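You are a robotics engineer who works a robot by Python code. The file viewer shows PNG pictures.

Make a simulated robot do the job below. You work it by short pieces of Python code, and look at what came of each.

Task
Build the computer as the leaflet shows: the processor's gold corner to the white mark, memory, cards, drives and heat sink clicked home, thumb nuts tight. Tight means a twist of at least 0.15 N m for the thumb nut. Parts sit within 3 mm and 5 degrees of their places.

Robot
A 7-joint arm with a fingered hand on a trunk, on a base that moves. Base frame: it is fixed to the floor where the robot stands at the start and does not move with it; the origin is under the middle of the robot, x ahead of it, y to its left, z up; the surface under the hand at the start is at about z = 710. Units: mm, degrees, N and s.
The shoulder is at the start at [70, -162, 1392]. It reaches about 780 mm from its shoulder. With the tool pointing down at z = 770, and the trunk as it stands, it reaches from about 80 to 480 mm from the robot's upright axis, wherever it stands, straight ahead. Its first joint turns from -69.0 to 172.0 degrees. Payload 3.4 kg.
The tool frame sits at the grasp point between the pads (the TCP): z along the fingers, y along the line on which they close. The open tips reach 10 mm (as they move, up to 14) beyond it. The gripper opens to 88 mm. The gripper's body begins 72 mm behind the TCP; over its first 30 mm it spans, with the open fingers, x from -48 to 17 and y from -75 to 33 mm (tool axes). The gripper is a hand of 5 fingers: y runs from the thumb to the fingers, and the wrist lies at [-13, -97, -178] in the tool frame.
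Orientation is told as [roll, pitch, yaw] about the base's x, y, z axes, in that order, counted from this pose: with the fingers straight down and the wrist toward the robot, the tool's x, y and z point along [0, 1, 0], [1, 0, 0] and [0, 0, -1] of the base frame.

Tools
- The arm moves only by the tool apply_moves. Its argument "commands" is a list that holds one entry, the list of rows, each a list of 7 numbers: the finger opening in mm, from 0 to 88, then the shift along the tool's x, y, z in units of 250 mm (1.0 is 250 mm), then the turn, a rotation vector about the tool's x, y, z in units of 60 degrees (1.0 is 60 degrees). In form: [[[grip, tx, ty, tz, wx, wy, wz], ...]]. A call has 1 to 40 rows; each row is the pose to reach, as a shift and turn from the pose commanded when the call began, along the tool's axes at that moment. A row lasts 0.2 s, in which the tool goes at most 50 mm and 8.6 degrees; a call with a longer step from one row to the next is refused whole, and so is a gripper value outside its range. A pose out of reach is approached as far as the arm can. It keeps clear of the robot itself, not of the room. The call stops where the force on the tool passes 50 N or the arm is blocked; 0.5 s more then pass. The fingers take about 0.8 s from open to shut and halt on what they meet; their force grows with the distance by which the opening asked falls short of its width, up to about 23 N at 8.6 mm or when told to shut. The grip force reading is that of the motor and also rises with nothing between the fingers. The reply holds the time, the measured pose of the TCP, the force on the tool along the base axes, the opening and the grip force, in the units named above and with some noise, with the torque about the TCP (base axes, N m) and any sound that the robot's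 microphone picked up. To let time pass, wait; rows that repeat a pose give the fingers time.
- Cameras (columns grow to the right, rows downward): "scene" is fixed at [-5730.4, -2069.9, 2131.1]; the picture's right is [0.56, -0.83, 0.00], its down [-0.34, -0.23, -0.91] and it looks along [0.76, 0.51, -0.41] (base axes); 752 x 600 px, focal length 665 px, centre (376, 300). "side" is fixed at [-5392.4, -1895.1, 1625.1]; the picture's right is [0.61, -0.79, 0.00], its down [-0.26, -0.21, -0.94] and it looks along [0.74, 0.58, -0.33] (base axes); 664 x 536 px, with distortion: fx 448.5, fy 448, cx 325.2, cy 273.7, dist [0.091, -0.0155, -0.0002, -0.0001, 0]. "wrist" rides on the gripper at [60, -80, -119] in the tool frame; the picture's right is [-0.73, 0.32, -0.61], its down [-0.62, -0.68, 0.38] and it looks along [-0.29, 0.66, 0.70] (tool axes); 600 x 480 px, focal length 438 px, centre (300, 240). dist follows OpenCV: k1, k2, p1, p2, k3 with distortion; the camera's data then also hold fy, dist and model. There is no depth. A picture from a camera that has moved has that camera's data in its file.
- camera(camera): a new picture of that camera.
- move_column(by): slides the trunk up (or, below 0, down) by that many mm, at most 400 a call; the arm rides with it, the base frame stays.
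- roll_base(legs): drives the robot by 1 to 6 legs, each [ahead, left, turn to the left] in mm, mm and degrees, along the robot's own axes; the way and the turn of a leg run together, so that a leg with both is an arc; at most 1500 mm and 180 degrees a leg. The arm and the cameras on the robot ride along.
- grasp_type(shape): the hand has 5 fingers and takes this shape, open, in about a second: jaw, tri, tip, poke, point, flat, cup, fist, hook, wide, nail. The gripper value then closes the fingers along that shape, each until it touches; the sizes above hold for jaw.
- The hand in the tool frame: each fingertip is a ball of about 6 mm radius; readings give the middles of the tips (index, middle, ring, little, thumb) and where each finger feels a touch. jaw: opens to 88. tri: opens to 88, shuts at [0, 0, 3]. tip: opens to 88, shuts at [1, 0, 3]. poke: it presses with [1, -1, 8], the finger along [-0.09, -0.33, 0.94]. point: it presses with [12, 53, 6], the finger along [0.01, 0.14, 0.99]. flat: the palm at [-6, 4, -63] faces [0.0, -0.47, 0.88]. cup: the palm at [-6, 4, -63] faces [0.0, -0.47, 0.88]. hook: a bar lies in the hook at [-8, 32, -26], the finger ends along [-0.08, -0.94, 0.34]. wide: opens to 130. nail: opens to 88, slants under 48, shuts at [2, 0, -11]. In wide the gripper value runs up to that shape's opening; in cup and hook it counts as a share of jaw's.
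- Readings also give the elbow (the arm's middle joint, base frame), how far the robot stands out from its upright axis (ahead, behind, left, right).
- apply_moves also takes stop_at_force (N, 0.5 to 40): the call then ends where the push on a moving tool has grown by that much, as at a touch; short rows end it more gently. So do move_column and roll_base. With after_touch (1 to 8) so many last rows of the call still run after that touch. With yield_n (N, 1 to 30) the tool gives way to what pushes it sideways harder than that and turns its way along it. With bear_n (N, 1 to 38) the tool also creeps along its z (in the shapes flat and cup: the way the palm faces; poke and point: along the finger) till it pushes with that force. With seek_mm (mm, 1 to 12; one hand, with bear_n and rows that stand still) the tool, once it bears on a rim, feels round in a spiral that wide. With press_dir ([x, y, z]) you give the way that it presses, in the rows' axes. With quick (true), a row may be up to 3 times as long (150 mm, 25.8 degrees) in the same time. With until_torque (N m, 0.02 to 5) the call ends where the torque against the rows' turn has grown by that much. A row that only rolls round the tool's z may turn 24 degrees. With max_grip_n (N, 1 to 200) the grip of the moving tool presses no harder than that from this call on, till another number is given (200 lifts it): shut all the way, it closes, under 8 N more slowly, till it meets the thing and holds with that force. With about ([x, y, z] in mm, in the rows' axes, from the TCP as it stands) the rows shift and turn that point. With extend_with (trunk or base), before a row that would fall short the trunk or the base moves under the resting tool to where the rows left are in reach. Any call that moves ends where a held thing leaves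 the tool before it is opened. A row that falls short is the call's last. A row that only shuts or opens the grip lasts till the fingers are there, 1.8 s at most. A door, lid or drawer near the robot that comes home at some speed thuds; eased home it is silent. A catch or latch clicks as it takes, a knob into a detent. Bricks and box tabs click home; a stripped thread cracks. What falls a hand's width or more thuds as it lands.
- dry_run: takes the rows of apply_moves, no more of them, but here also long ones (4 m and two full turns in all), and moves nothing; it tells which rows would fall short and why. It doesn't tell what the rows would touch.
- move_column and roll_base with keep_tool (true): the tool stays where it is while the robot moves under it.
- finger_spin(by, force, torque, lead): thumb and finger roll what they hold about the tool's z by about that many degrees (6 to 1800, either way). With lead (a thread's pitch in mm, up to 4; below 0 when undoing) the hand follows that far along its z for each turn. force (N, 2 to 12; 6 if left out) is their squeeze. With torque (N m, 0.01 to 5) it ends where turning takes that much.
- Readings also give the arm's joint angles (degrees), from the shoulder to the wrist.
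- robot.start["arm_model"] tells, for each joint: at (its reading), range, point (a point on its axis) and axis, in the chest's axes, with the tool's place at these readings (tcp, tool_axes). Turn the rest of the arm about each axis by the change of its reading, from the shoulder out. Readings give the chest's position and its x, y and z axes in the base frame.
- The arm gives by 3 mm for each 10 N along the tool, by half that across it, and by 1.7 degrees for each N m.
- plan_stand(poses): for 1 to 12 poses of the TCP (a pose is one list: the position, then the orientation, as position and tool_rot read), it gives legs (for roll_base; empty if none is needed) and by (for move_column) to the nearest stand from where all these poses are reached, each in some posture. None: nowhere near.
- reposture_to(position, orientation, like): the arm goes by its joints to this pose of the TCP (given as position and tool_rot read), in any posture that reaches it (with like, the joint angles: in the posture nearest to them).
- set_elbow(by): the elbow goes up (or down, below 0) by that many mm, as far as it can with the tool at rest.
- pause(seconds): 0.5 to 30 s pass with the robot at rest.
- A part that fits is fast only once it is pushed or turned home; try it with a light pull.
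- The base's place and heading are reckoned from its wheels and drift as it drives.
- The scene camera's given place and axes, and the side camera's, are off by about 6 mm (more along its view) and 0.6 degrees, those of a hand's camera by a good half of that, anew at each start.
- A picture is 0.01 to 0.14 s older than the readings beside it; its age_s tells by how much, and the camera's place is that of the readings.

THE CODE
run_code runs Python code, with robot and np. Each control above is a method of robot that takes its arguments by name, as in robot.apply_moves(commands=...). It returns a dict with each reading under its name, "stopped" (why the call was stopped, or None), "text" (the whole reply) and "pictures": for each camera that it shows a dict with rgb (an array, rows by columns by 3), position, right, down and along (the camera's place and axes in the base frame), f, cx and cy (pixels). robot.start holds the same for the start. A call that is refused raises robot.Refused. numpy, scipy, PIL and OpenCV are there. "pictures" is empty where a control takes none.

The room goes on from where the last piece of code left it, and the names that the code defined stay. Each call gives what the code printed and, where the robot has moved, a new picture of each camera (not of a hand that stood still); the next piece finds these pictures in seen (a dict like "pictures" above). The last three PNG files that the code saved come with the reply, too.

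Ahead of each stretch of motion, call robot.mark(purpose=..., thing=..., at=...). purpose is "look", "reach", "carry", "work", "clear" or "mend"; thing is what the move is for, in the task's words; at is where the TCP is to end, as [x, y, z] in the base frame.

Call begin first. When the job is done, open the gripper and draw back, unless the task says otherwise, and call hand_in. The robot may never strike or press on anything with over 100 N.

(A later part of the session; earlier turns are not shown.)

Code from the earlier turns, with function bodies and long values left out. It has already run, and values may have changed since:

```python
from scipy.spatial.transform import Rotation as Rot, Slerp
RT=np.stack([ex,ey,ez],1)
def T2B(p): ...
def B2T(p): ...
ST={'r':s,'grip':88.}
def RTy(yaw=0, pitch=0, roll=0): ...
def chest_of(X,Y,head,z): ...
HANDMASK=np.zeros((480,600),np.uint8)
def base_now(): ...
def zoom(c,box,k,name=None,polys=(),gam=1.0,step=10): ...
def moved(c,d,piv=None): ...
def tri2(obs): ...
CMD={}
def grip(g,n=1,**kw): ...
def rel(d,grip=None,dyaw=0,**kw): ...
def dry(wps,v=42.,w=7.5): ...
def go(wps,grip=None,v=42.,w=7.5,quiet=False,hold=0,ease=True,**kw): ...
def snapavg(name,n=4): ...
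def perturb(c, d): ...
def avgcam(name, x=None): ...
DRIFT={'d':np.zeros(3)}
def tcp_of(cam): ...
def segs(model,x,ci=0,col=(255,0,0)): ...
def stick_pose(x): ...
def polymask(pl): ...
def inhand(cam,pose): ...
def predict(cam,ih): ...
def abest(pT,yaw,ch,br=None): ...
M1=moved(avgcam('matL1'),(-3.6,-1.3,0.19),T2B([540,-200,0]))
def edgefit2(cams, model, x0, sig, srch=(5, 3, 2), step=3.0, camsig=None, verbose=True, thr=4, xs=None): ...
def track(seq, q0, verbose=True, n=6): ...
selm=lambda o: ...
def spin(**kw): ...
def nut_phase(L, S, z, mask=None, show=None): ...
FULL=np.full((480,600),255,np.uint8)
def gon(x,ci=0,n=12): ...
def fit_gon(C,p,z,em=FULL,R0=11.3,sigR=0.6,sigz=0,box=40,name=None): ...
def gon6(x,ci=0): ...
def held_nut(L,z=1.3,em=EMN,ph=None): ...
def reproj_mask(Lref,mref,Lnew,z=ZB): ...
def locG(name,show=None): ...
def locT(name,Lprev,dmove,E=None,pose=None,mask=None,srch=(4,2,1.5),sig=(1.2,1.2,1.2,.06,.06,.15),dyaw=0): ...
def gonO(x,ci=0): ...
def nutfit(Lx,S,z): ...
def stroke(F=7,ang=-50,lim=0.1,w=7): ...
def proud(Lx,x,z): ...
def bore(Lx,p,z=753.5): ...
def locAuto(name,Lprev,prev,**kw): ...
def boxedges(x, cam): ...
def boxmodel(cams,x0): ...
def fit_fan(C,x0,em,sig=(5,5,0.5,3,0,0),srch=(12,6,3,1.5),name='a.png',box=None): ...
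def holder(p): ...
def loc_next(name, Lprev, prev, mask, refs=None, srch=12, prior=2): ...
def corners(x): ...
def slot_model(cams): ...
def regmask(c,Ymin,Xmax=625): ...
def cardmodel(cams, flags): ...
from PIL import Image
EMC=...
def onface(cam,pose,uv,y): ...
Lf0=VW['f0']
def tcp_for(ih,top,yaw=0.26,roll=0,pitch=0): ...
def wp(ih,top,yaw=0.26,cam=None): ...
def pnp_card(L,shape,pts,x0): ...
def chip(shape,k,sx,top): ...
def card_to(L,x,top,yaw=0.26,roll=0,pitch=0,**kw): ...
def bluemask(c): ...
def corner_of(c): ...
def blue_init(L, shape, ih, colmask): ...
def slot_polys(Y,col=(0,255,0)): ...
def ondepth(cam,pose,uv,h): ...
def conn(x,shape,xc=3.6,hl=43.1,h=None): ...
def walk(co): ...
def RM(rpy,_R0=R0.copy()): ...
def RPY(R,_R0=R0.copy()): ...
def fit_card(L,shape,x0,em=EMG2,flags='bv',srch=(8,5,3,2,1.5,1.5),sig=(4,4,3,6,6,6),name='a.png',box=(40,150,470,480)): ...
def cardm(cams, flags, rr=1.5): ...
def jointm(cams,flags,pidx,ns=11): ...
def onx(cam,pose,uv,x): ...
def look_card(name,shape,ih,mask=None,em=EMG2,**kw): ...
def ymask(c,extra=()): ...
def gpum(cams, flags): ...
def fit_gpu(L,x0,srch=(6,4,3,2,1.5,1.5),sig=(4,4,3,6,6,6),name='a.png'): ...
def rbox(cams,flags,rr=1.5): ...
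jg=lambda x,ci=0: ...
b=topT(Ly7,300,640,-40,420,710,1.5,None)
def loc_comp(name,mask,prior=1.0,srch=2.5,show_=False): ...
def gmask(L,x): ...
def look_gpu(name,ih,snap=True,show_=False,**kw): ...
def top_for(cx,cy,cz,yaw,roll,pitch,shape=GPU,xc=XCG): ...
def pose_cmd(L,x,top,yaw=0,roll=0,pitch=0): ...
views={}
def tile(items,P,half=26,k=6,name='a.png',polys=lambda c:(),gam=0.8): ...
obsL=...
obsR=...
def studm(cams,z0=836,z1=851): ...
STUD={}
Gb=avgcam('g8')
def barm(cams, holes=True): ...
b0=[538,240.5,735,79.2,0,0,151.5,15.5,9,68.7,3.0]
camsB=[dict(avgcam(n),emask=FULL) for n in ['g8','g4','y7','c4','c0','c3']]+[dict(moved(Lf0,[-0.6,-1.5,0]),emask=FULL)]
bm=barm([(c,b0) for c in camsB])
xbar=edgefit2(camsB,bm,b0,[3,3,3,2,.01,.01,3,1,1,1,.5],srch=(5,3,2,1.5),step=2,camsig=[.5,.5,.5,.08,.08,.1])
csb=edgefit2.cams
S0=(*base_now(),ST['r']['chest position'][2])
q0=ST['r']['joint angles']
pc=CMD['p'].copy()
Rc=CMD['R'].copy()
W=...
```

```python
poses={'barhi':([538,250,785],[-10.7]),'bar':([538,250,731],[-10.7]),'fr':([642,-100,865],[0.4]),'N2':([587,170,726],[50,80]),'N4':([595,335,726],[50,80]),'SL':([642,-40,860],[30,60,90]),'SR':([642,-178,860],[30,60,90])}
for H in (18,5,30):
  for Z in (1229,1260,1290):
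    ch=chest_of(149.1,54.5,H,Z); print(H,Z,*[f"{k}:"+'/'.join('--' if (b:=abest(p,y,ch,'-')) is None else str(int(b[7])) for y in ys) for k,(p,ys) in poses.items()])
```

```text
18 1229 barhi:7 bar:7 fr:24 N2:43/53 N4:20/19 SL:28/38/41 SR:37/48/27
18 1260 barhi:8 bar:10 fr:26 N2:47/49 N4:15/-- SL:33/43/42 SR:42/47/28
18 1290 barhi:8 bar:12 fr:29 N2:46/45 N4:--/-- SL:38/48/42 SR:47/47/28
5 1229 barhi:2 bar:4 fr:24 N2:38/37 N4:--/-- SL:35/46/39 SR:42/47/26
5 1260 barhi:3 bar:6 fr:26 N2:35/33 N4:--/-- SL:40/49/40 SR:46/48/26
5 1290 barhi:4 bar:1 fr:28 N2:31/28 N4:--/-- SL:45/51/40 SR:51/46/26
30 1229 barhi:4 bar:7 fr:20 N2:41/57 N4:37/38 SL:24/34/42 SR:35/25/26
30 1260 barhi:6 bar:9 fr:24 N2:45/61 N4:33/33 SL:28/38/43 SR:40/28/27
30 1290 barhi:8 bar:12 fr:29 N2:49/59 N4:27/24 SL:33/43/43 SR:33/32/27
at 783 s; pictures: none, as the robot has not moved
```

```python
BAR=xbar[6:].copy(); ob,Rb=stick_pose(xbar[:6]); gp=ob+Rb@[10,0,0]; print(gp)
W=[(pc+T2B([0,0,42]),Rc,44),(T2B([545,20,872]),RTy(65),40),(T2B([gp[0]+1.5,gp[1]-12,800]),RTy(-3),34),(T2B([gp[0]+1,gp[1],770]),RTy(-10.7),34)]
dry(W)
robot.mark(purpose='clear',thing='black graphics card',at=W[0][0].tolist())
go([(pc+T2B([0,0,-5]),Rc,44)],hold=1,quiet=True,max_grip_n=200)
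robot.mark(purpose='reach',thing='red bar',at=T2B(gp).tolist())
r=go(W,v=38,hold=1)
snapavg('b1'); B1=avgcam('b1'); B1['emask']=EMC
bm=barm([(B1,xbar)]); zoom(B1,(0,0,600,480),2,'a.png',polys=segs(bm,xbar,0,(0,255,0)),step=20,gam=0.7)
```

```text
[539.07167239 252.86877834 730.99716536]
every row is in reach

t=788.6 T=[542.0, 253.5, 766.1] rot=[-0.0, -0.1, -10.8] F=[0.5, 0.3, -0.2] M=[-0.01, -0.01, -0.02] w=34.3 ff=0.1 q=[68, -6, -126, 79, 42, -81, 138] err=[1.9, 0.6, -3.9]
at 789 s; pictures: scene, wrist, side, a.png
```

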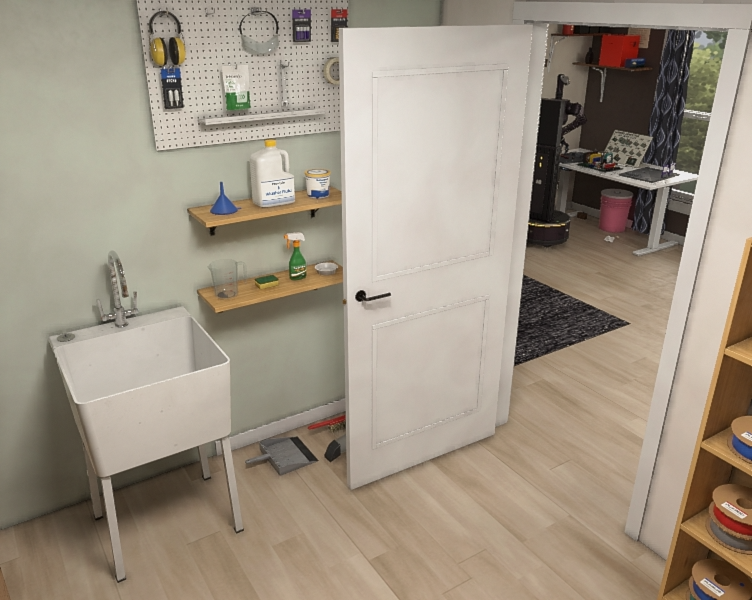

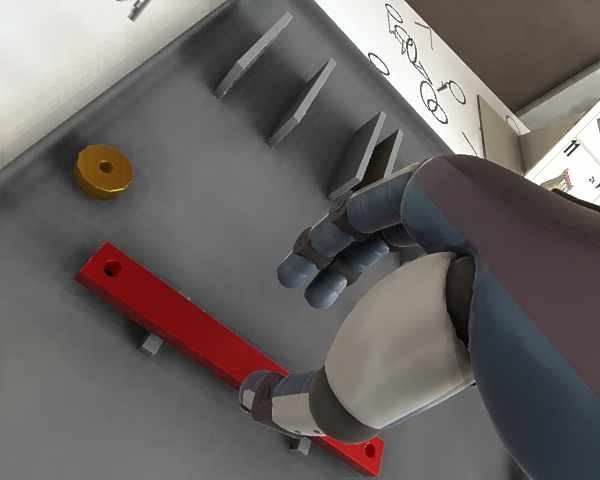

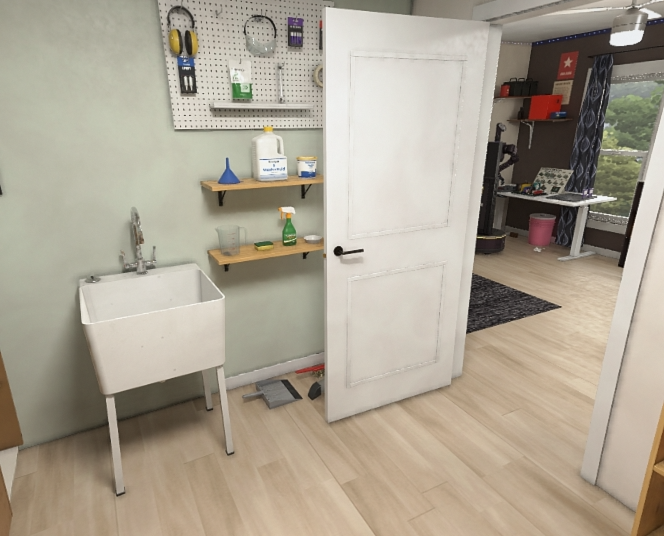

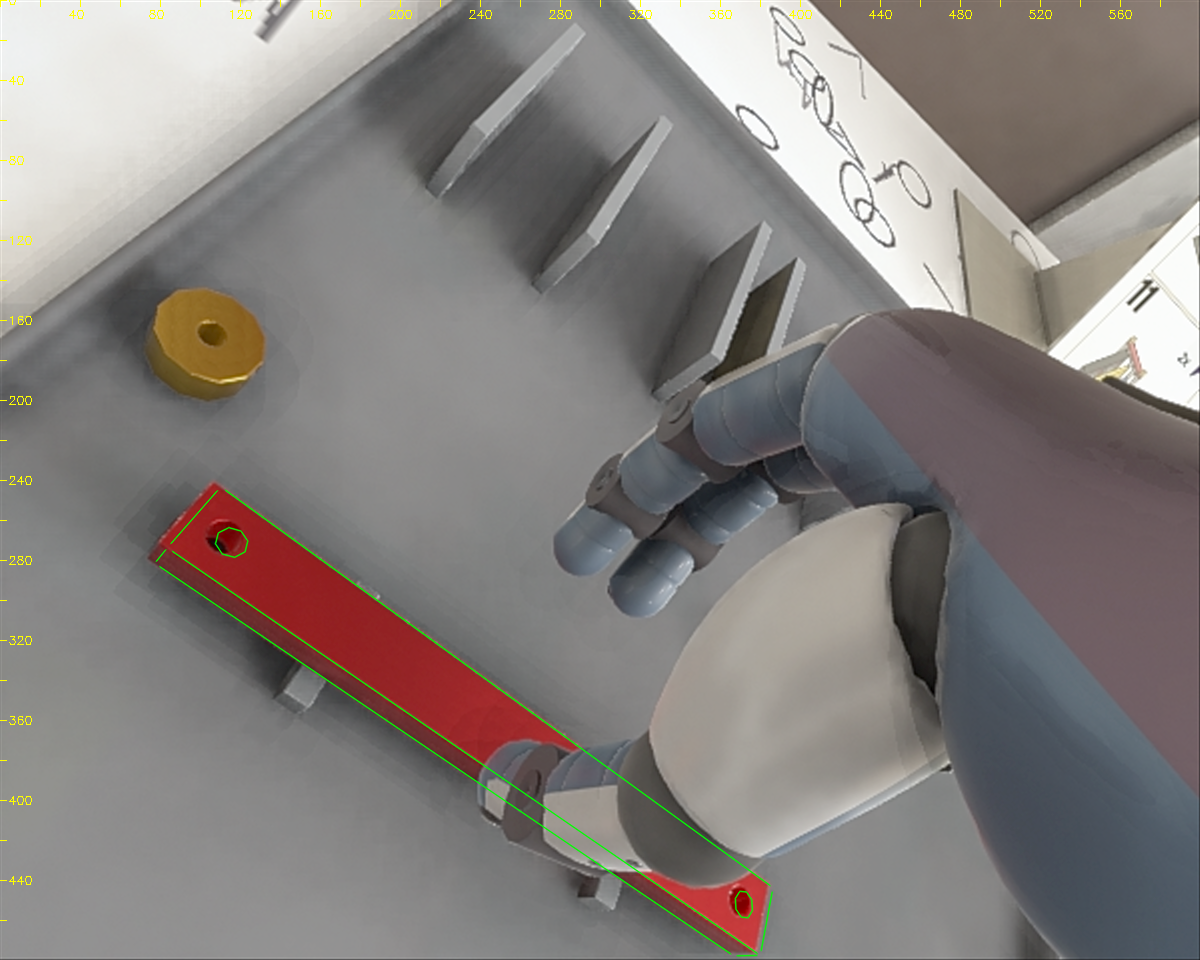

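```python
B1['emask']=EMC&polymask([(225,360),(330,430),(330,450),(225,400)])
camsB2=[dict(c) for c in csb]+[B1]; bm=barm([(c,xbar) for c in camsB2])
xbar=edgefit2(camsB2,bm,xbar+[0,1.5,0,0,0,0,0,0,0,0,0],[3,3,3,2,.01,.01,3,1,1,1,.5],srch=(5,3,2,1.5),step=2,camsig=[.7,.7,.5,.08,.08,.1]); csb2=edgefit2.cams
a=zoom(csb2[-1],(68,232,138,302),10,None,polys=segs(bm,xbar,7,(0,255,0)),gam=0.7); b=zoom(csb2[-1],(335,410,405,480),10,None,polys=segs(bm,xbar,7,(0,255,0)),gam=0.7); Image.fromarray(np.hstack([a,b])).save('a.png')
a=zoom(csb2[-1],(92,250,132,290),16,None,gam=0.5); b=zoom(csb2[-1],(350,431,390,471),16,None,gam=0.5); Image.fromarray(np.hstack([a,b])).save('b.png')
```

```text
edgefit2 [537.23, 243.98, 730.44, 79.33, -0.0, -0.0, 154.02, 15.59, 8.31, 69.34, 2.98] n 1453 med 0.25 in 0.91
[[-0.05  0.    0.01 -0.01 -0.   -0.01]
 [-0.03 -0.05 -0.04  0.   -0.    0.01]
 [-0.06  0.02 -0.03 -0.01 -0.   -0.  ]
 [-0.02  0.08  0.   -0.01 -0.   -0.  ]
 [ 0.15  0.18  0.12  0.03 -0.   -0.01]
 [ 0.13  0.18  0.07  0.01  0.01 -0.04]
 [ 0.13 -0.04 -0.02  0.   -0.01  0.  ]
 [-0.25 -0.35 -0.1  -0.02  0.02  0.  ]]
at 789 s; pictures: a.png, b.png
```

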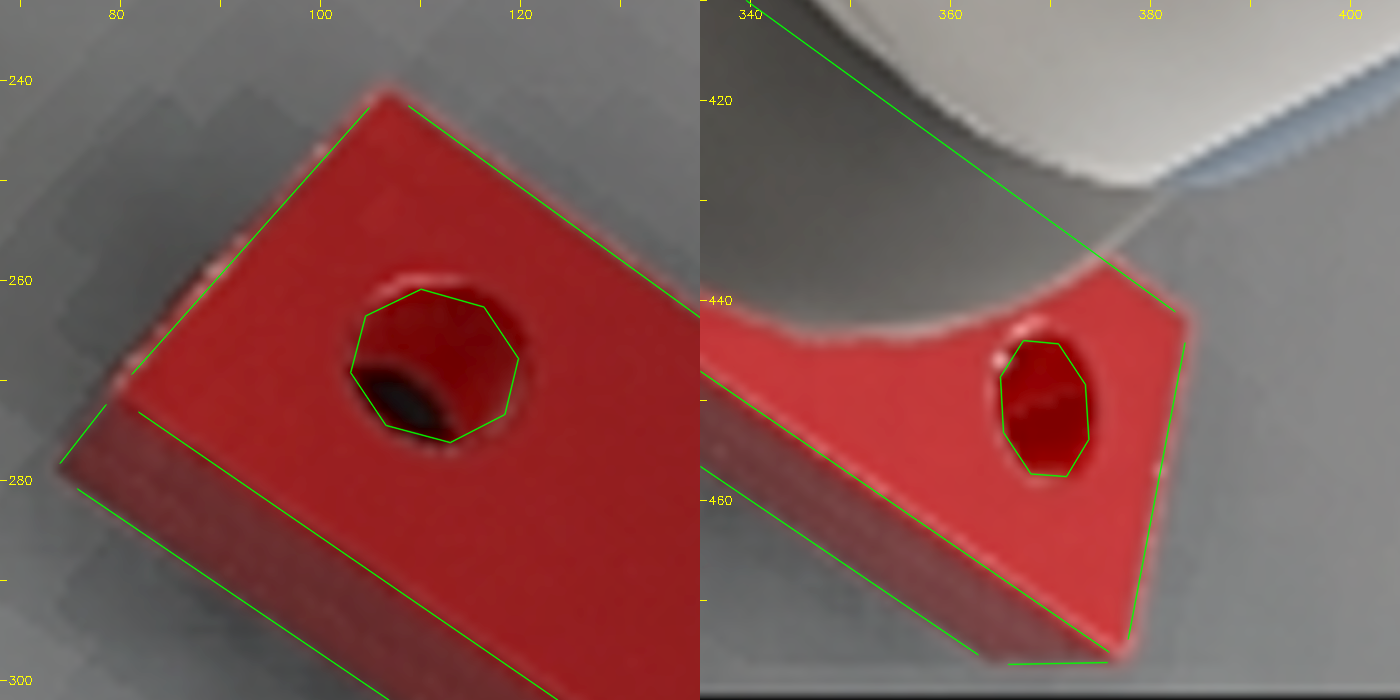

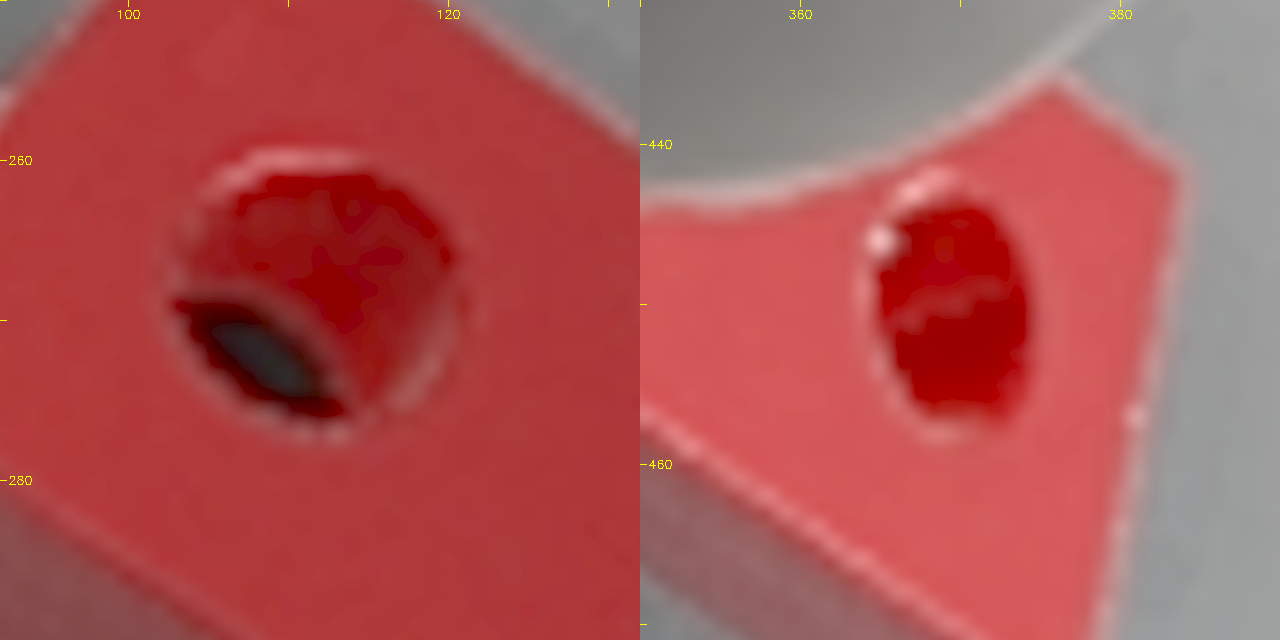

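```python
BAR=xbar[6:].copy(); ob,Rb=stick_pose(xbar[:6]); gp=ob+Rb@[10,-1.0,-0.6]; pa,Ra=tcp_of(csb2[-1]); print(gp,B2T(pa))
r=go([(CMD['p']+T2B(gp)-pa,RTy(xbar[3]-90)@Ra.T@CMD['R'])],v=16,hold=1)
def fit_bar(L,x0,em,srch=(6,4,3,2,1.5,1.5),sig=(4,4,3,5,4,4),name='a.png',extra=(),box=(80,150,500,480)):
    L['emask']=em; x0=np.r_[x0,BAR]; m=barm([(L,x0)]); x=edgefit2([L],m,x0,[*sig]+[0]*5,srch=srch,step=1.5,verbose=False)
    zoom(L,box,3,name,gam=0.7,polys=segs(m,x,0,(0,255,0))+list(extra),step=20)
    ih=inhand(L,stick_pose(x[:6])); print('bar',x[:6].round(2),'in hand',ih[0].round(2), Rot.from_matrix(np.diag([1,-1,-1])@ih[1]).as_euler('ZYX',degrees=True).round(2)); return x[:6],ih
snapavg('b2'); B2=avgcam('b2'); xb2,IHr=fit_bar(B2,xbar[:6],EMC)
```

```text
[540.06385492 253.61726147 729.83519125] [541.33442382 252.50842231 767.01435193]
t=790.0 T=[540.4, 254.4, 729.6] rot=[-0.1, -0.1, -10.8] F=[-0.9, -0.6, 0.4] M=[-0.03, -0.0, 0.03] w=34.3 ff=0.1 q=[60, -6, -122, 70, 35, -79, 134] err=[1.6, 0.4, -3.2]
bar [537.05 244.26 730.34  79.3   -0.29  -0.03] in hand [-11.04  -1.11  -0.2 ] [ 0.15 -0.14 -0.15]
at 790 s; pictures: scene, wrist, side, a.png
```

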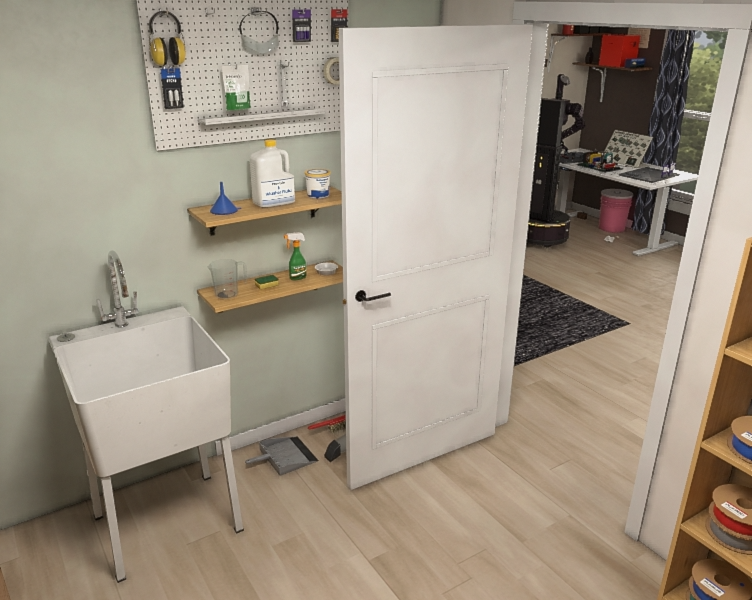

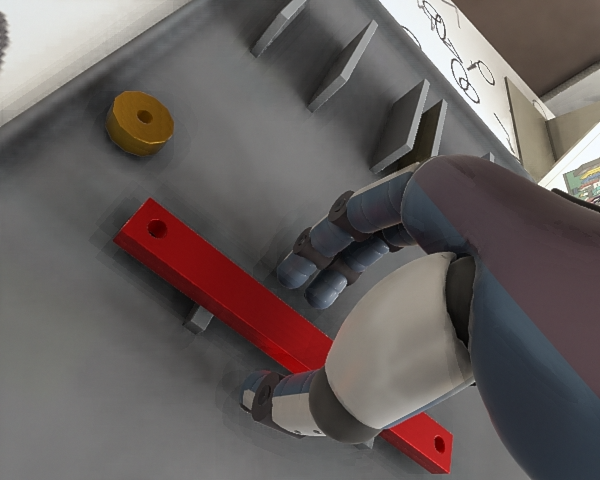

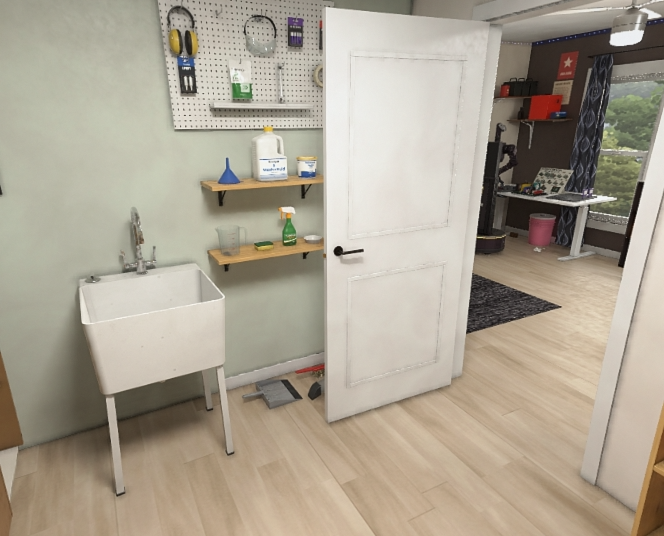

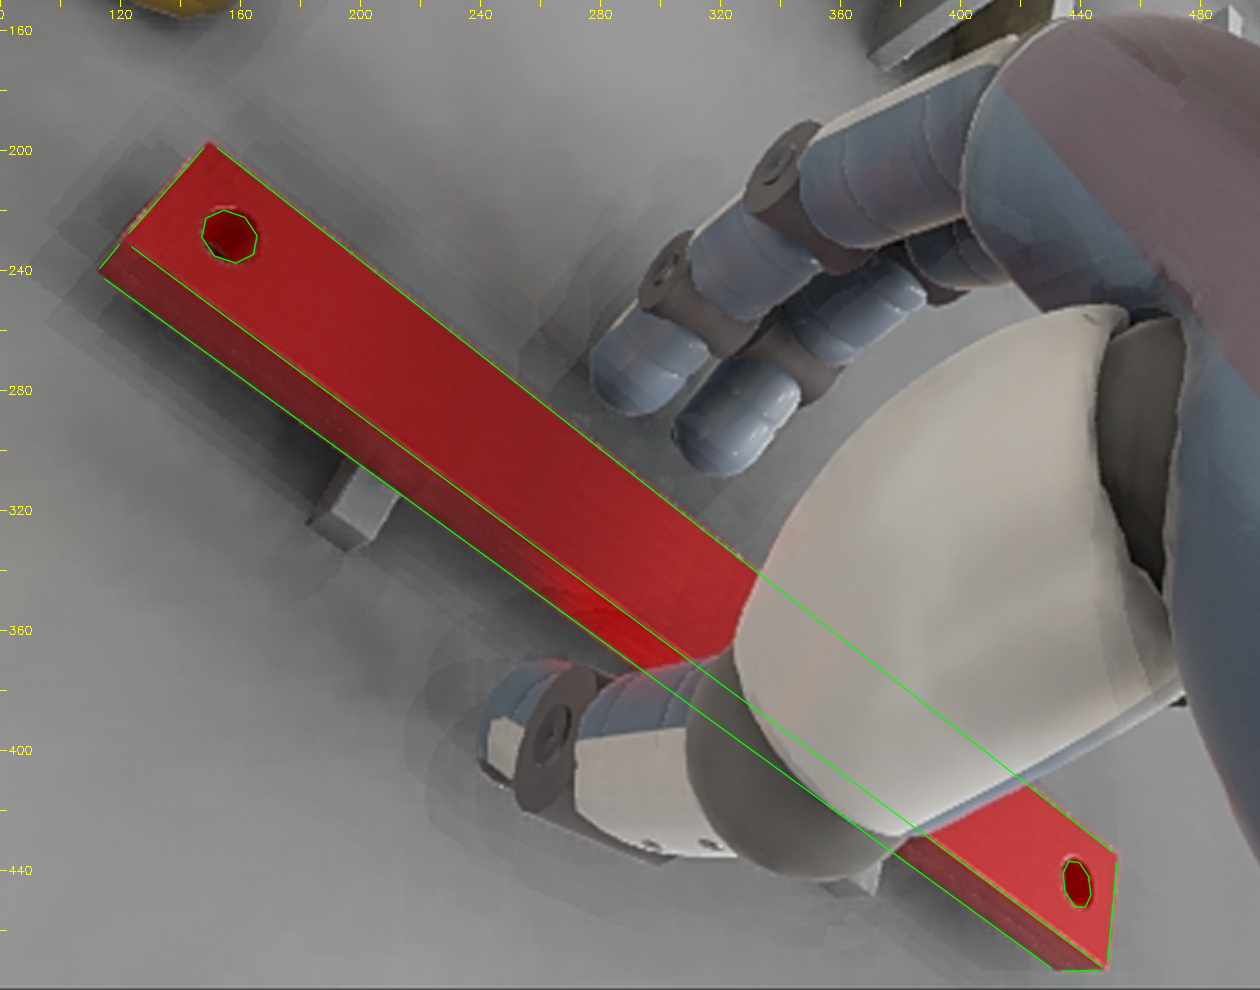

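```python
grip(0,n=2,max_grip_n=9)
robot.mark(purpose='carry',thing='red bar',at=T2B([643,-98,839]).tolist())
r=rel([0,0,30],v=12,hold=1)
EMR=polymask([(270,280),(278,255),(296,245),(312,216),(400,165),(420,150),(600,140),(600,480),(520,480),(468,380),(380,416),(358,425),(332,417),(316,406),(296,404),(250,383),(247,354),(268,340),(292,338),(322,340),(324,325),(300,314)])
snapavg('b3'); B3=avgcam('b3'); xb3,IHr3=fit_bar(B3,predict(B3,IHr),EMR)
SC=(STUD['L'][:2]+STUD['R'][:2])/2; SYAW=90.42; print(SC)
W=[wp(IHr3,[545,215,810],80,B3),wp(IHr3,[600,70,888],87,B3),wp(IHr3,[SC[0]-2,SC[1]+10,882],SYAW,B3),wp(IHr3,[SC[0]-1.5,SC[1]-1.5,870],SYAW,B3)]
dry(W)
```

```text
t=791.7 T=[540.3, 254.4, 729.5] rot=[-0.0, -0.1, -10.8] F=[-0.8, -0.6, 0.2] M=[-0.02, 0.0, 0.0] w=12.5 ff=9.0 q=[60, -6, -122, 70, 35, -79, 134]
   | mean force: [0.02, 0.0, 0.1]
   | touch: [[7.1, 5.9, 2.9], [-8.1, 6.0, 3.1], -, -, [0.3, -10.3, 2.3]]
t=793.0 T=[540.1, 254.0, 760.5] rot=[-0.0, -0.1, -10.8] F=[-0.7, 0.1, 0.2] M=[0.01, -0.01, 0.01] w=11.7 ff=9.1 q=[67, -6, -125, 78, 41, -81, 138] err=[1.3, 0.0, -2.3]
   | touch: [[7.3, 4.7, 3.5], [-6.8, 6.0, 2.7], -, -, [-0.2, -9.1, 1.5]]
bar [536.92 243.23 760.91  82.3    0.43  -3.04] in hand [-11.25  -1.34   0.18] [ 3.07 -3.02  0.54]
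[ 642.33549864 -108.96187425]
every row is in reach
at 793 s; pictures: scene, wrist, side, a.png
```

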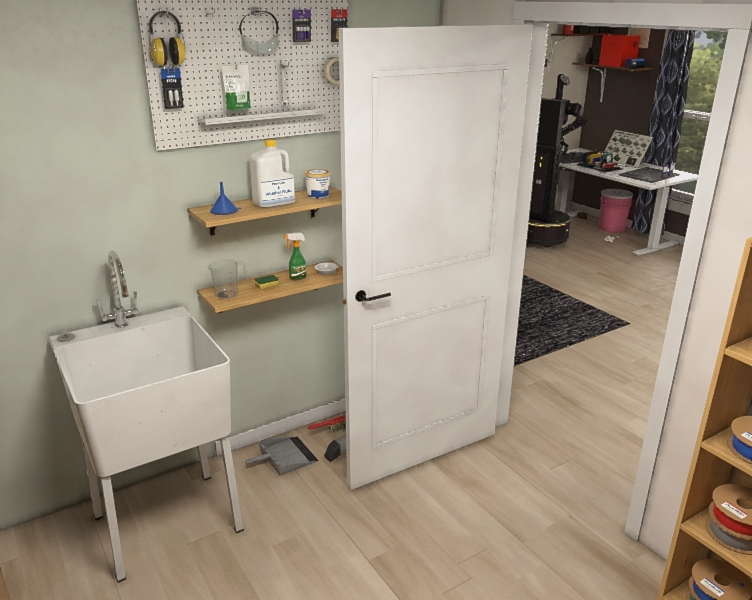

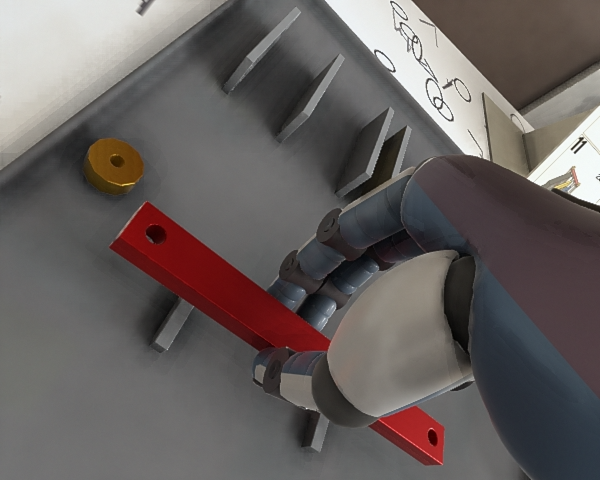

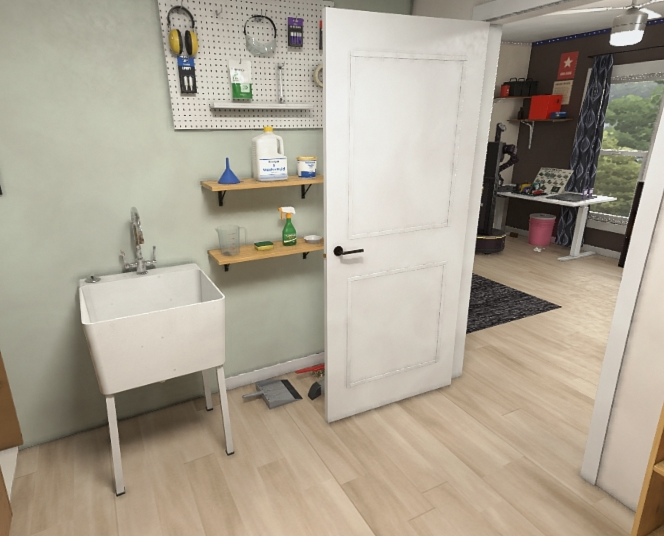

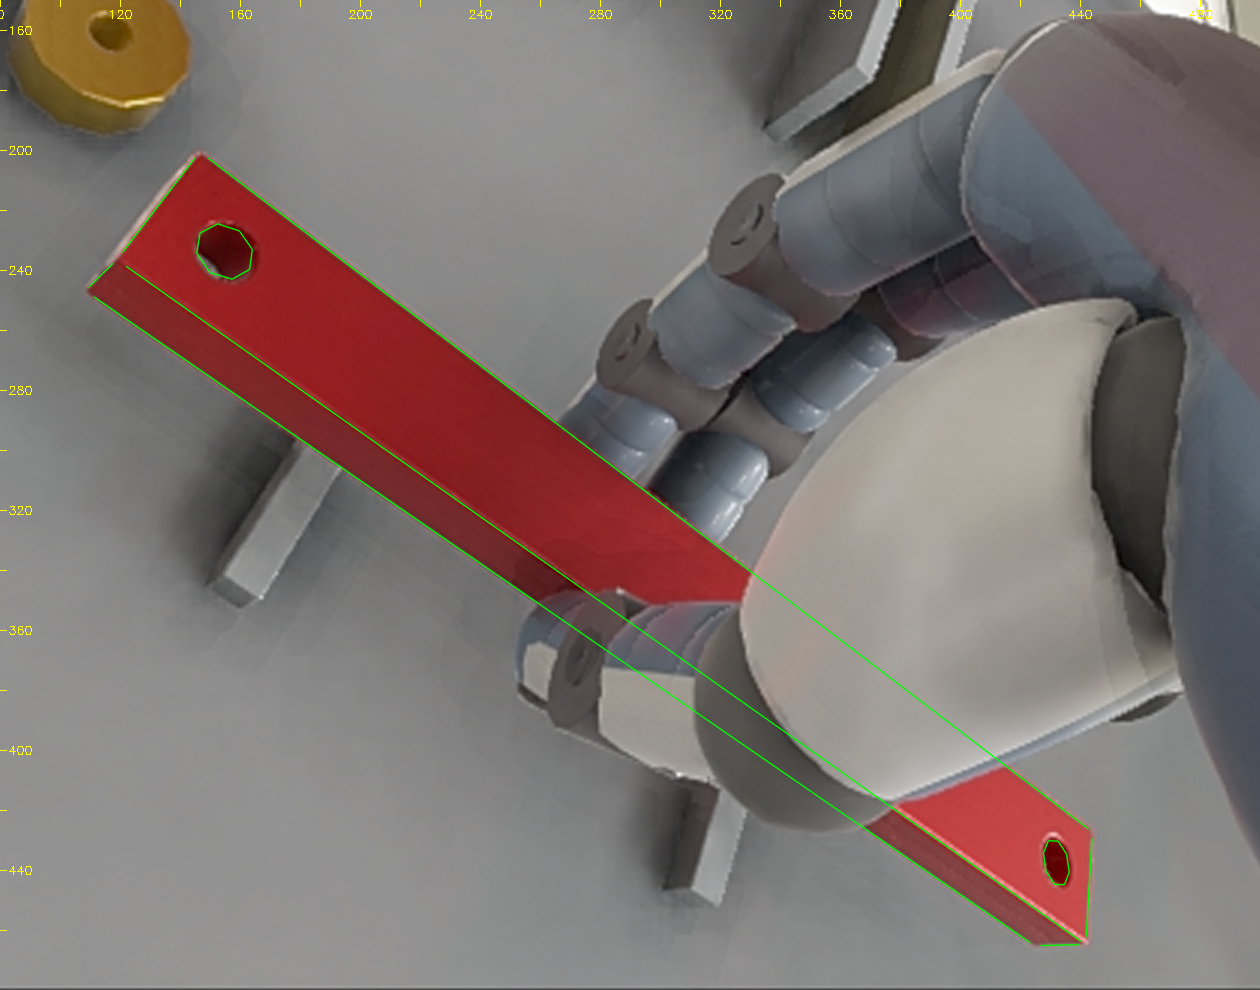

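```python
W[-1]=wp(IHr3,[SC[0]-1.5,SC[1]-1.5,874],SYAW,B3)
r=go(W,v=32,hold=2)
snapavg('b4'); B4=moved(avgcam('b4'),DRIFT['d']); 
def stud_polys(c,col=(0,255,255)):
    out=[]
    for k in 'LR':
        x=STUD[k]; out+=[([a,b],col) for a,b in studm([c],830.4,850.4)(np.r_[x[:2],2.4],0)]
        out+=[([T2B([x[0]+7.5*i,x[1]+7.5*j,830.4]) for i,j in[(-1,-1),(-1,1),(1,1),(1,-1),(-1,-1)]],col)]
    return out
xb4,IHr4=fit_bar(B4,predict(B4,IHr3),EMR,srch=(10,6,4,3,2,1.5,1.5),extra=stud_polys(B4))
```

```text
t=797.3 T=[643.2, -99.1, 872.2] rot=[-2.9, -0.6, -2.5] F=[-0.5, 0.8, -0.2] M=[0.0, 0.04, -0.03] w=11.7 ff=9.1 q=[98, 63, -143, 121, 20, -59, 113] err=[0.5, 0.2, -1.4]
   | mean force: [0.05, 0.0, -0.27]
   | touch: [[7.8, 5.7, 3.1], [-7.1, 6.0, 2.8], -, -, [1.0, -9.0, 1.4]]
bar [ 641.2  -107.72  871.8    88.09   -0.25   -0.11] in hand [-10.56  -1.55   0.6 ] [ 0.61 -3.05  0.34]
at 797 s; pictures: scene, wrist, side, a.png
```

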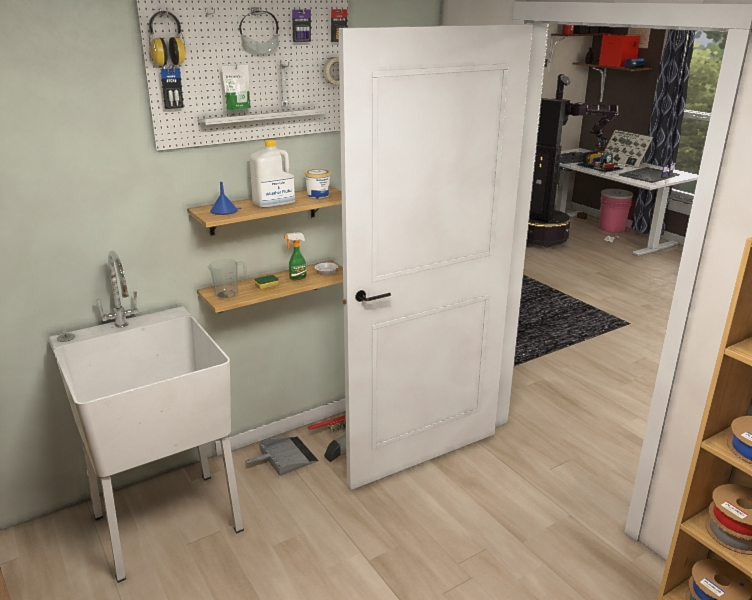

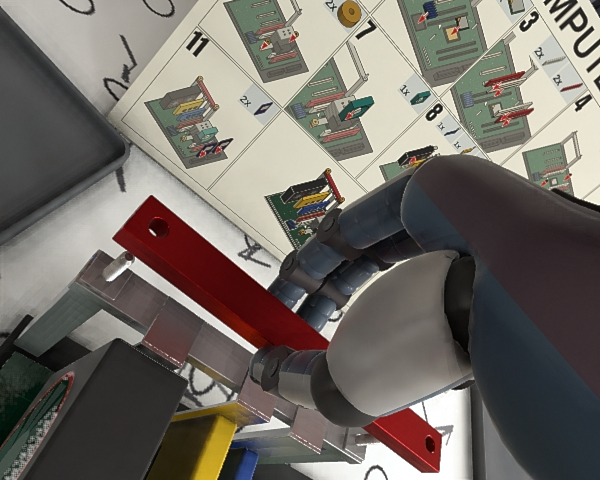

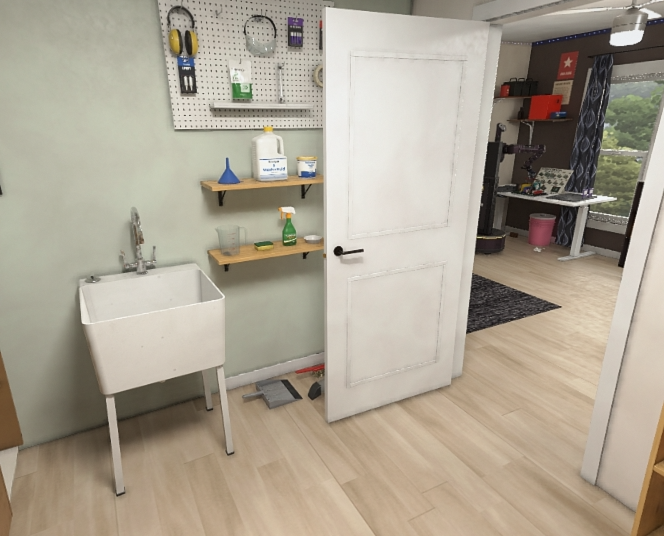

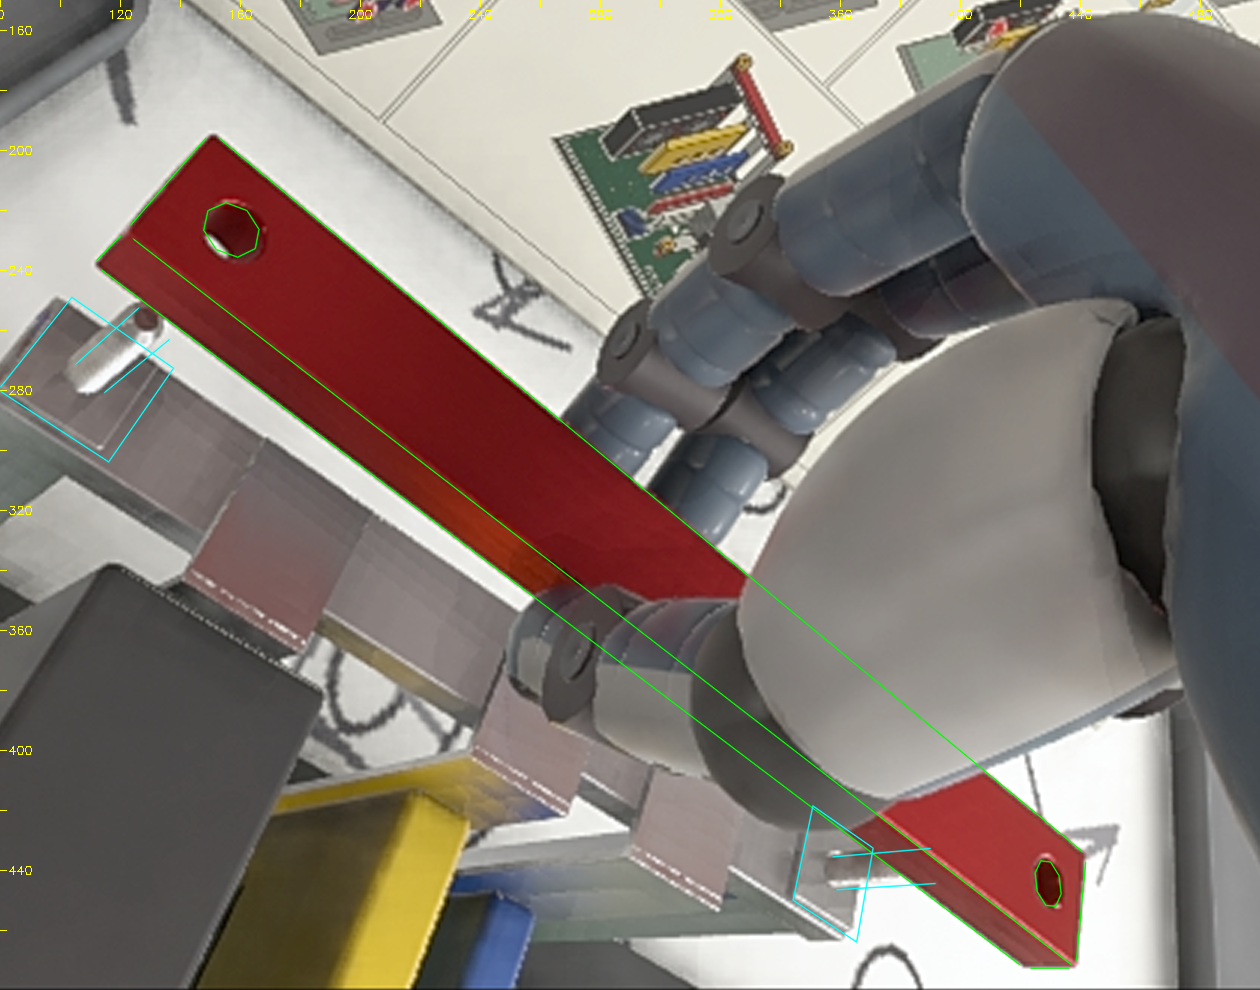

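```python
a=zoom(B4,(70,235,150,315),9,None,gam=0.7); b=zoom(B4,(315,400,395,480),9,None,gam=0.7); Image.fromarray(np.hstack([a,b])).save('a.png')
def framem(cams,flags):
    # x: centre X,Y, yaw, half stud distance, stud r, block half, block top z, bar top z, bar half width
    def m(x,ci=0):
        c,s=np.cos(np.radians(x[2])),np.sin(np.radians(x[2])); P=lambda a,b,z:T2B([x[0]+c*a-s*b,x[1]+s*a+c*b,z]); cp=B2T(cams[ci]['position']); f=flags[ci]; E=[]; hb,zb,zt,hw=x[5:9]
        for sg,k in((1,'L'),(-1,'R')):
            if k not in f: continue
            y=sg*x[3]; ctr=B2T(P(0,y,0))[:2]; d=ctr-cp[:2]; n=np.array([-d[1],d[0]])/np.linalg.norm(d); z1=849 if k.lower() not in f else 838
            E+=[(T2B([*(ctr+t*n*x[4]),832]),T2B([*(ctr+t*n*x[4]),z1])) for t in(1,-1)]
            E+=[(P(t*hb,y-hb+1,zb),P(t*hb,y+hb-1,zb)) for t in(1,-1)]+[(P(-hb+1,y+t*hb,zb),P(hb-1,y+t*hb,zb)) for t in(1,-1)]
        for y0,y1 in([(-60,60)] if 'a' in f else [(47,60),(1,26),(-31,-20),(-60,-51)] if 't' in f else []):
            E+=[(P(t*hw,y0,zt),P(t*hw,y1,zt)) for t in(1,-1)]
        return E
    return m
EMB=EMR&polymask([(105,238),(148,188),(450,430),(445,479),(418,479)])
cf=[dict(Lf0,emask=FULL),dict(views['ov2'],emask=FULL),dict(views['n2g'],emask=HANDMASK),dict(views['bd6'],emask=HANDMASK),dict(views['sa4'],emask=HANDMASK),dict(perturb(B4,[0,-1.2,0,0,0,-0.25]),emask=EMB)]
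fm=framem(cf,['LRa','Ra','L','L','R','LRrt'])
xf=edgefit2(cf,fm,[*SC,0.42,68.8,2.35,7,830.4,829,7],[.5,.5,.2,.3,.1,.3,.4,.4,.3],srch=(3,2,1.5,1.5),step=1.5,camsig=[.4,.4,.3,.04,.04,.05]); cfs=edgefit2.cams
zoom(cfs[-1],(70,235,395,480),4,'b.png',gam=0.7,polys=segs(fm,xf,5,(0,255,0)))
zoom(cfs[0],(100,145,320,350),5,'c.png',gam=0.7,polys=segs(fm,xf,0,(0,255,0)))
```

```text
edgefit2 [642.17, -109.09, 0.38, 68.65, 2.37, 6.98, 830.89, 828.84, 7.87] n 1142 med 0.26 in 0.94
[[-0.11 -0.02 -0.2  -0.01  0.    0.01]
 [-0.17 -0.14  0.09 -0.   -0.    0.  ]
 [-0.02 -0.08 -0.16 -0.02  0.    0.  ]
 [ 0.07 -0.08 -0.07 -0.01  0.   -0.01]
 [-0.17  0.14  0.07  0.   -0.    0.01]
 [ 0.5   0.25  0.08  0.   -0.02  0.02]]
at 797 s; pictures: a.png, b.png, c.png
```

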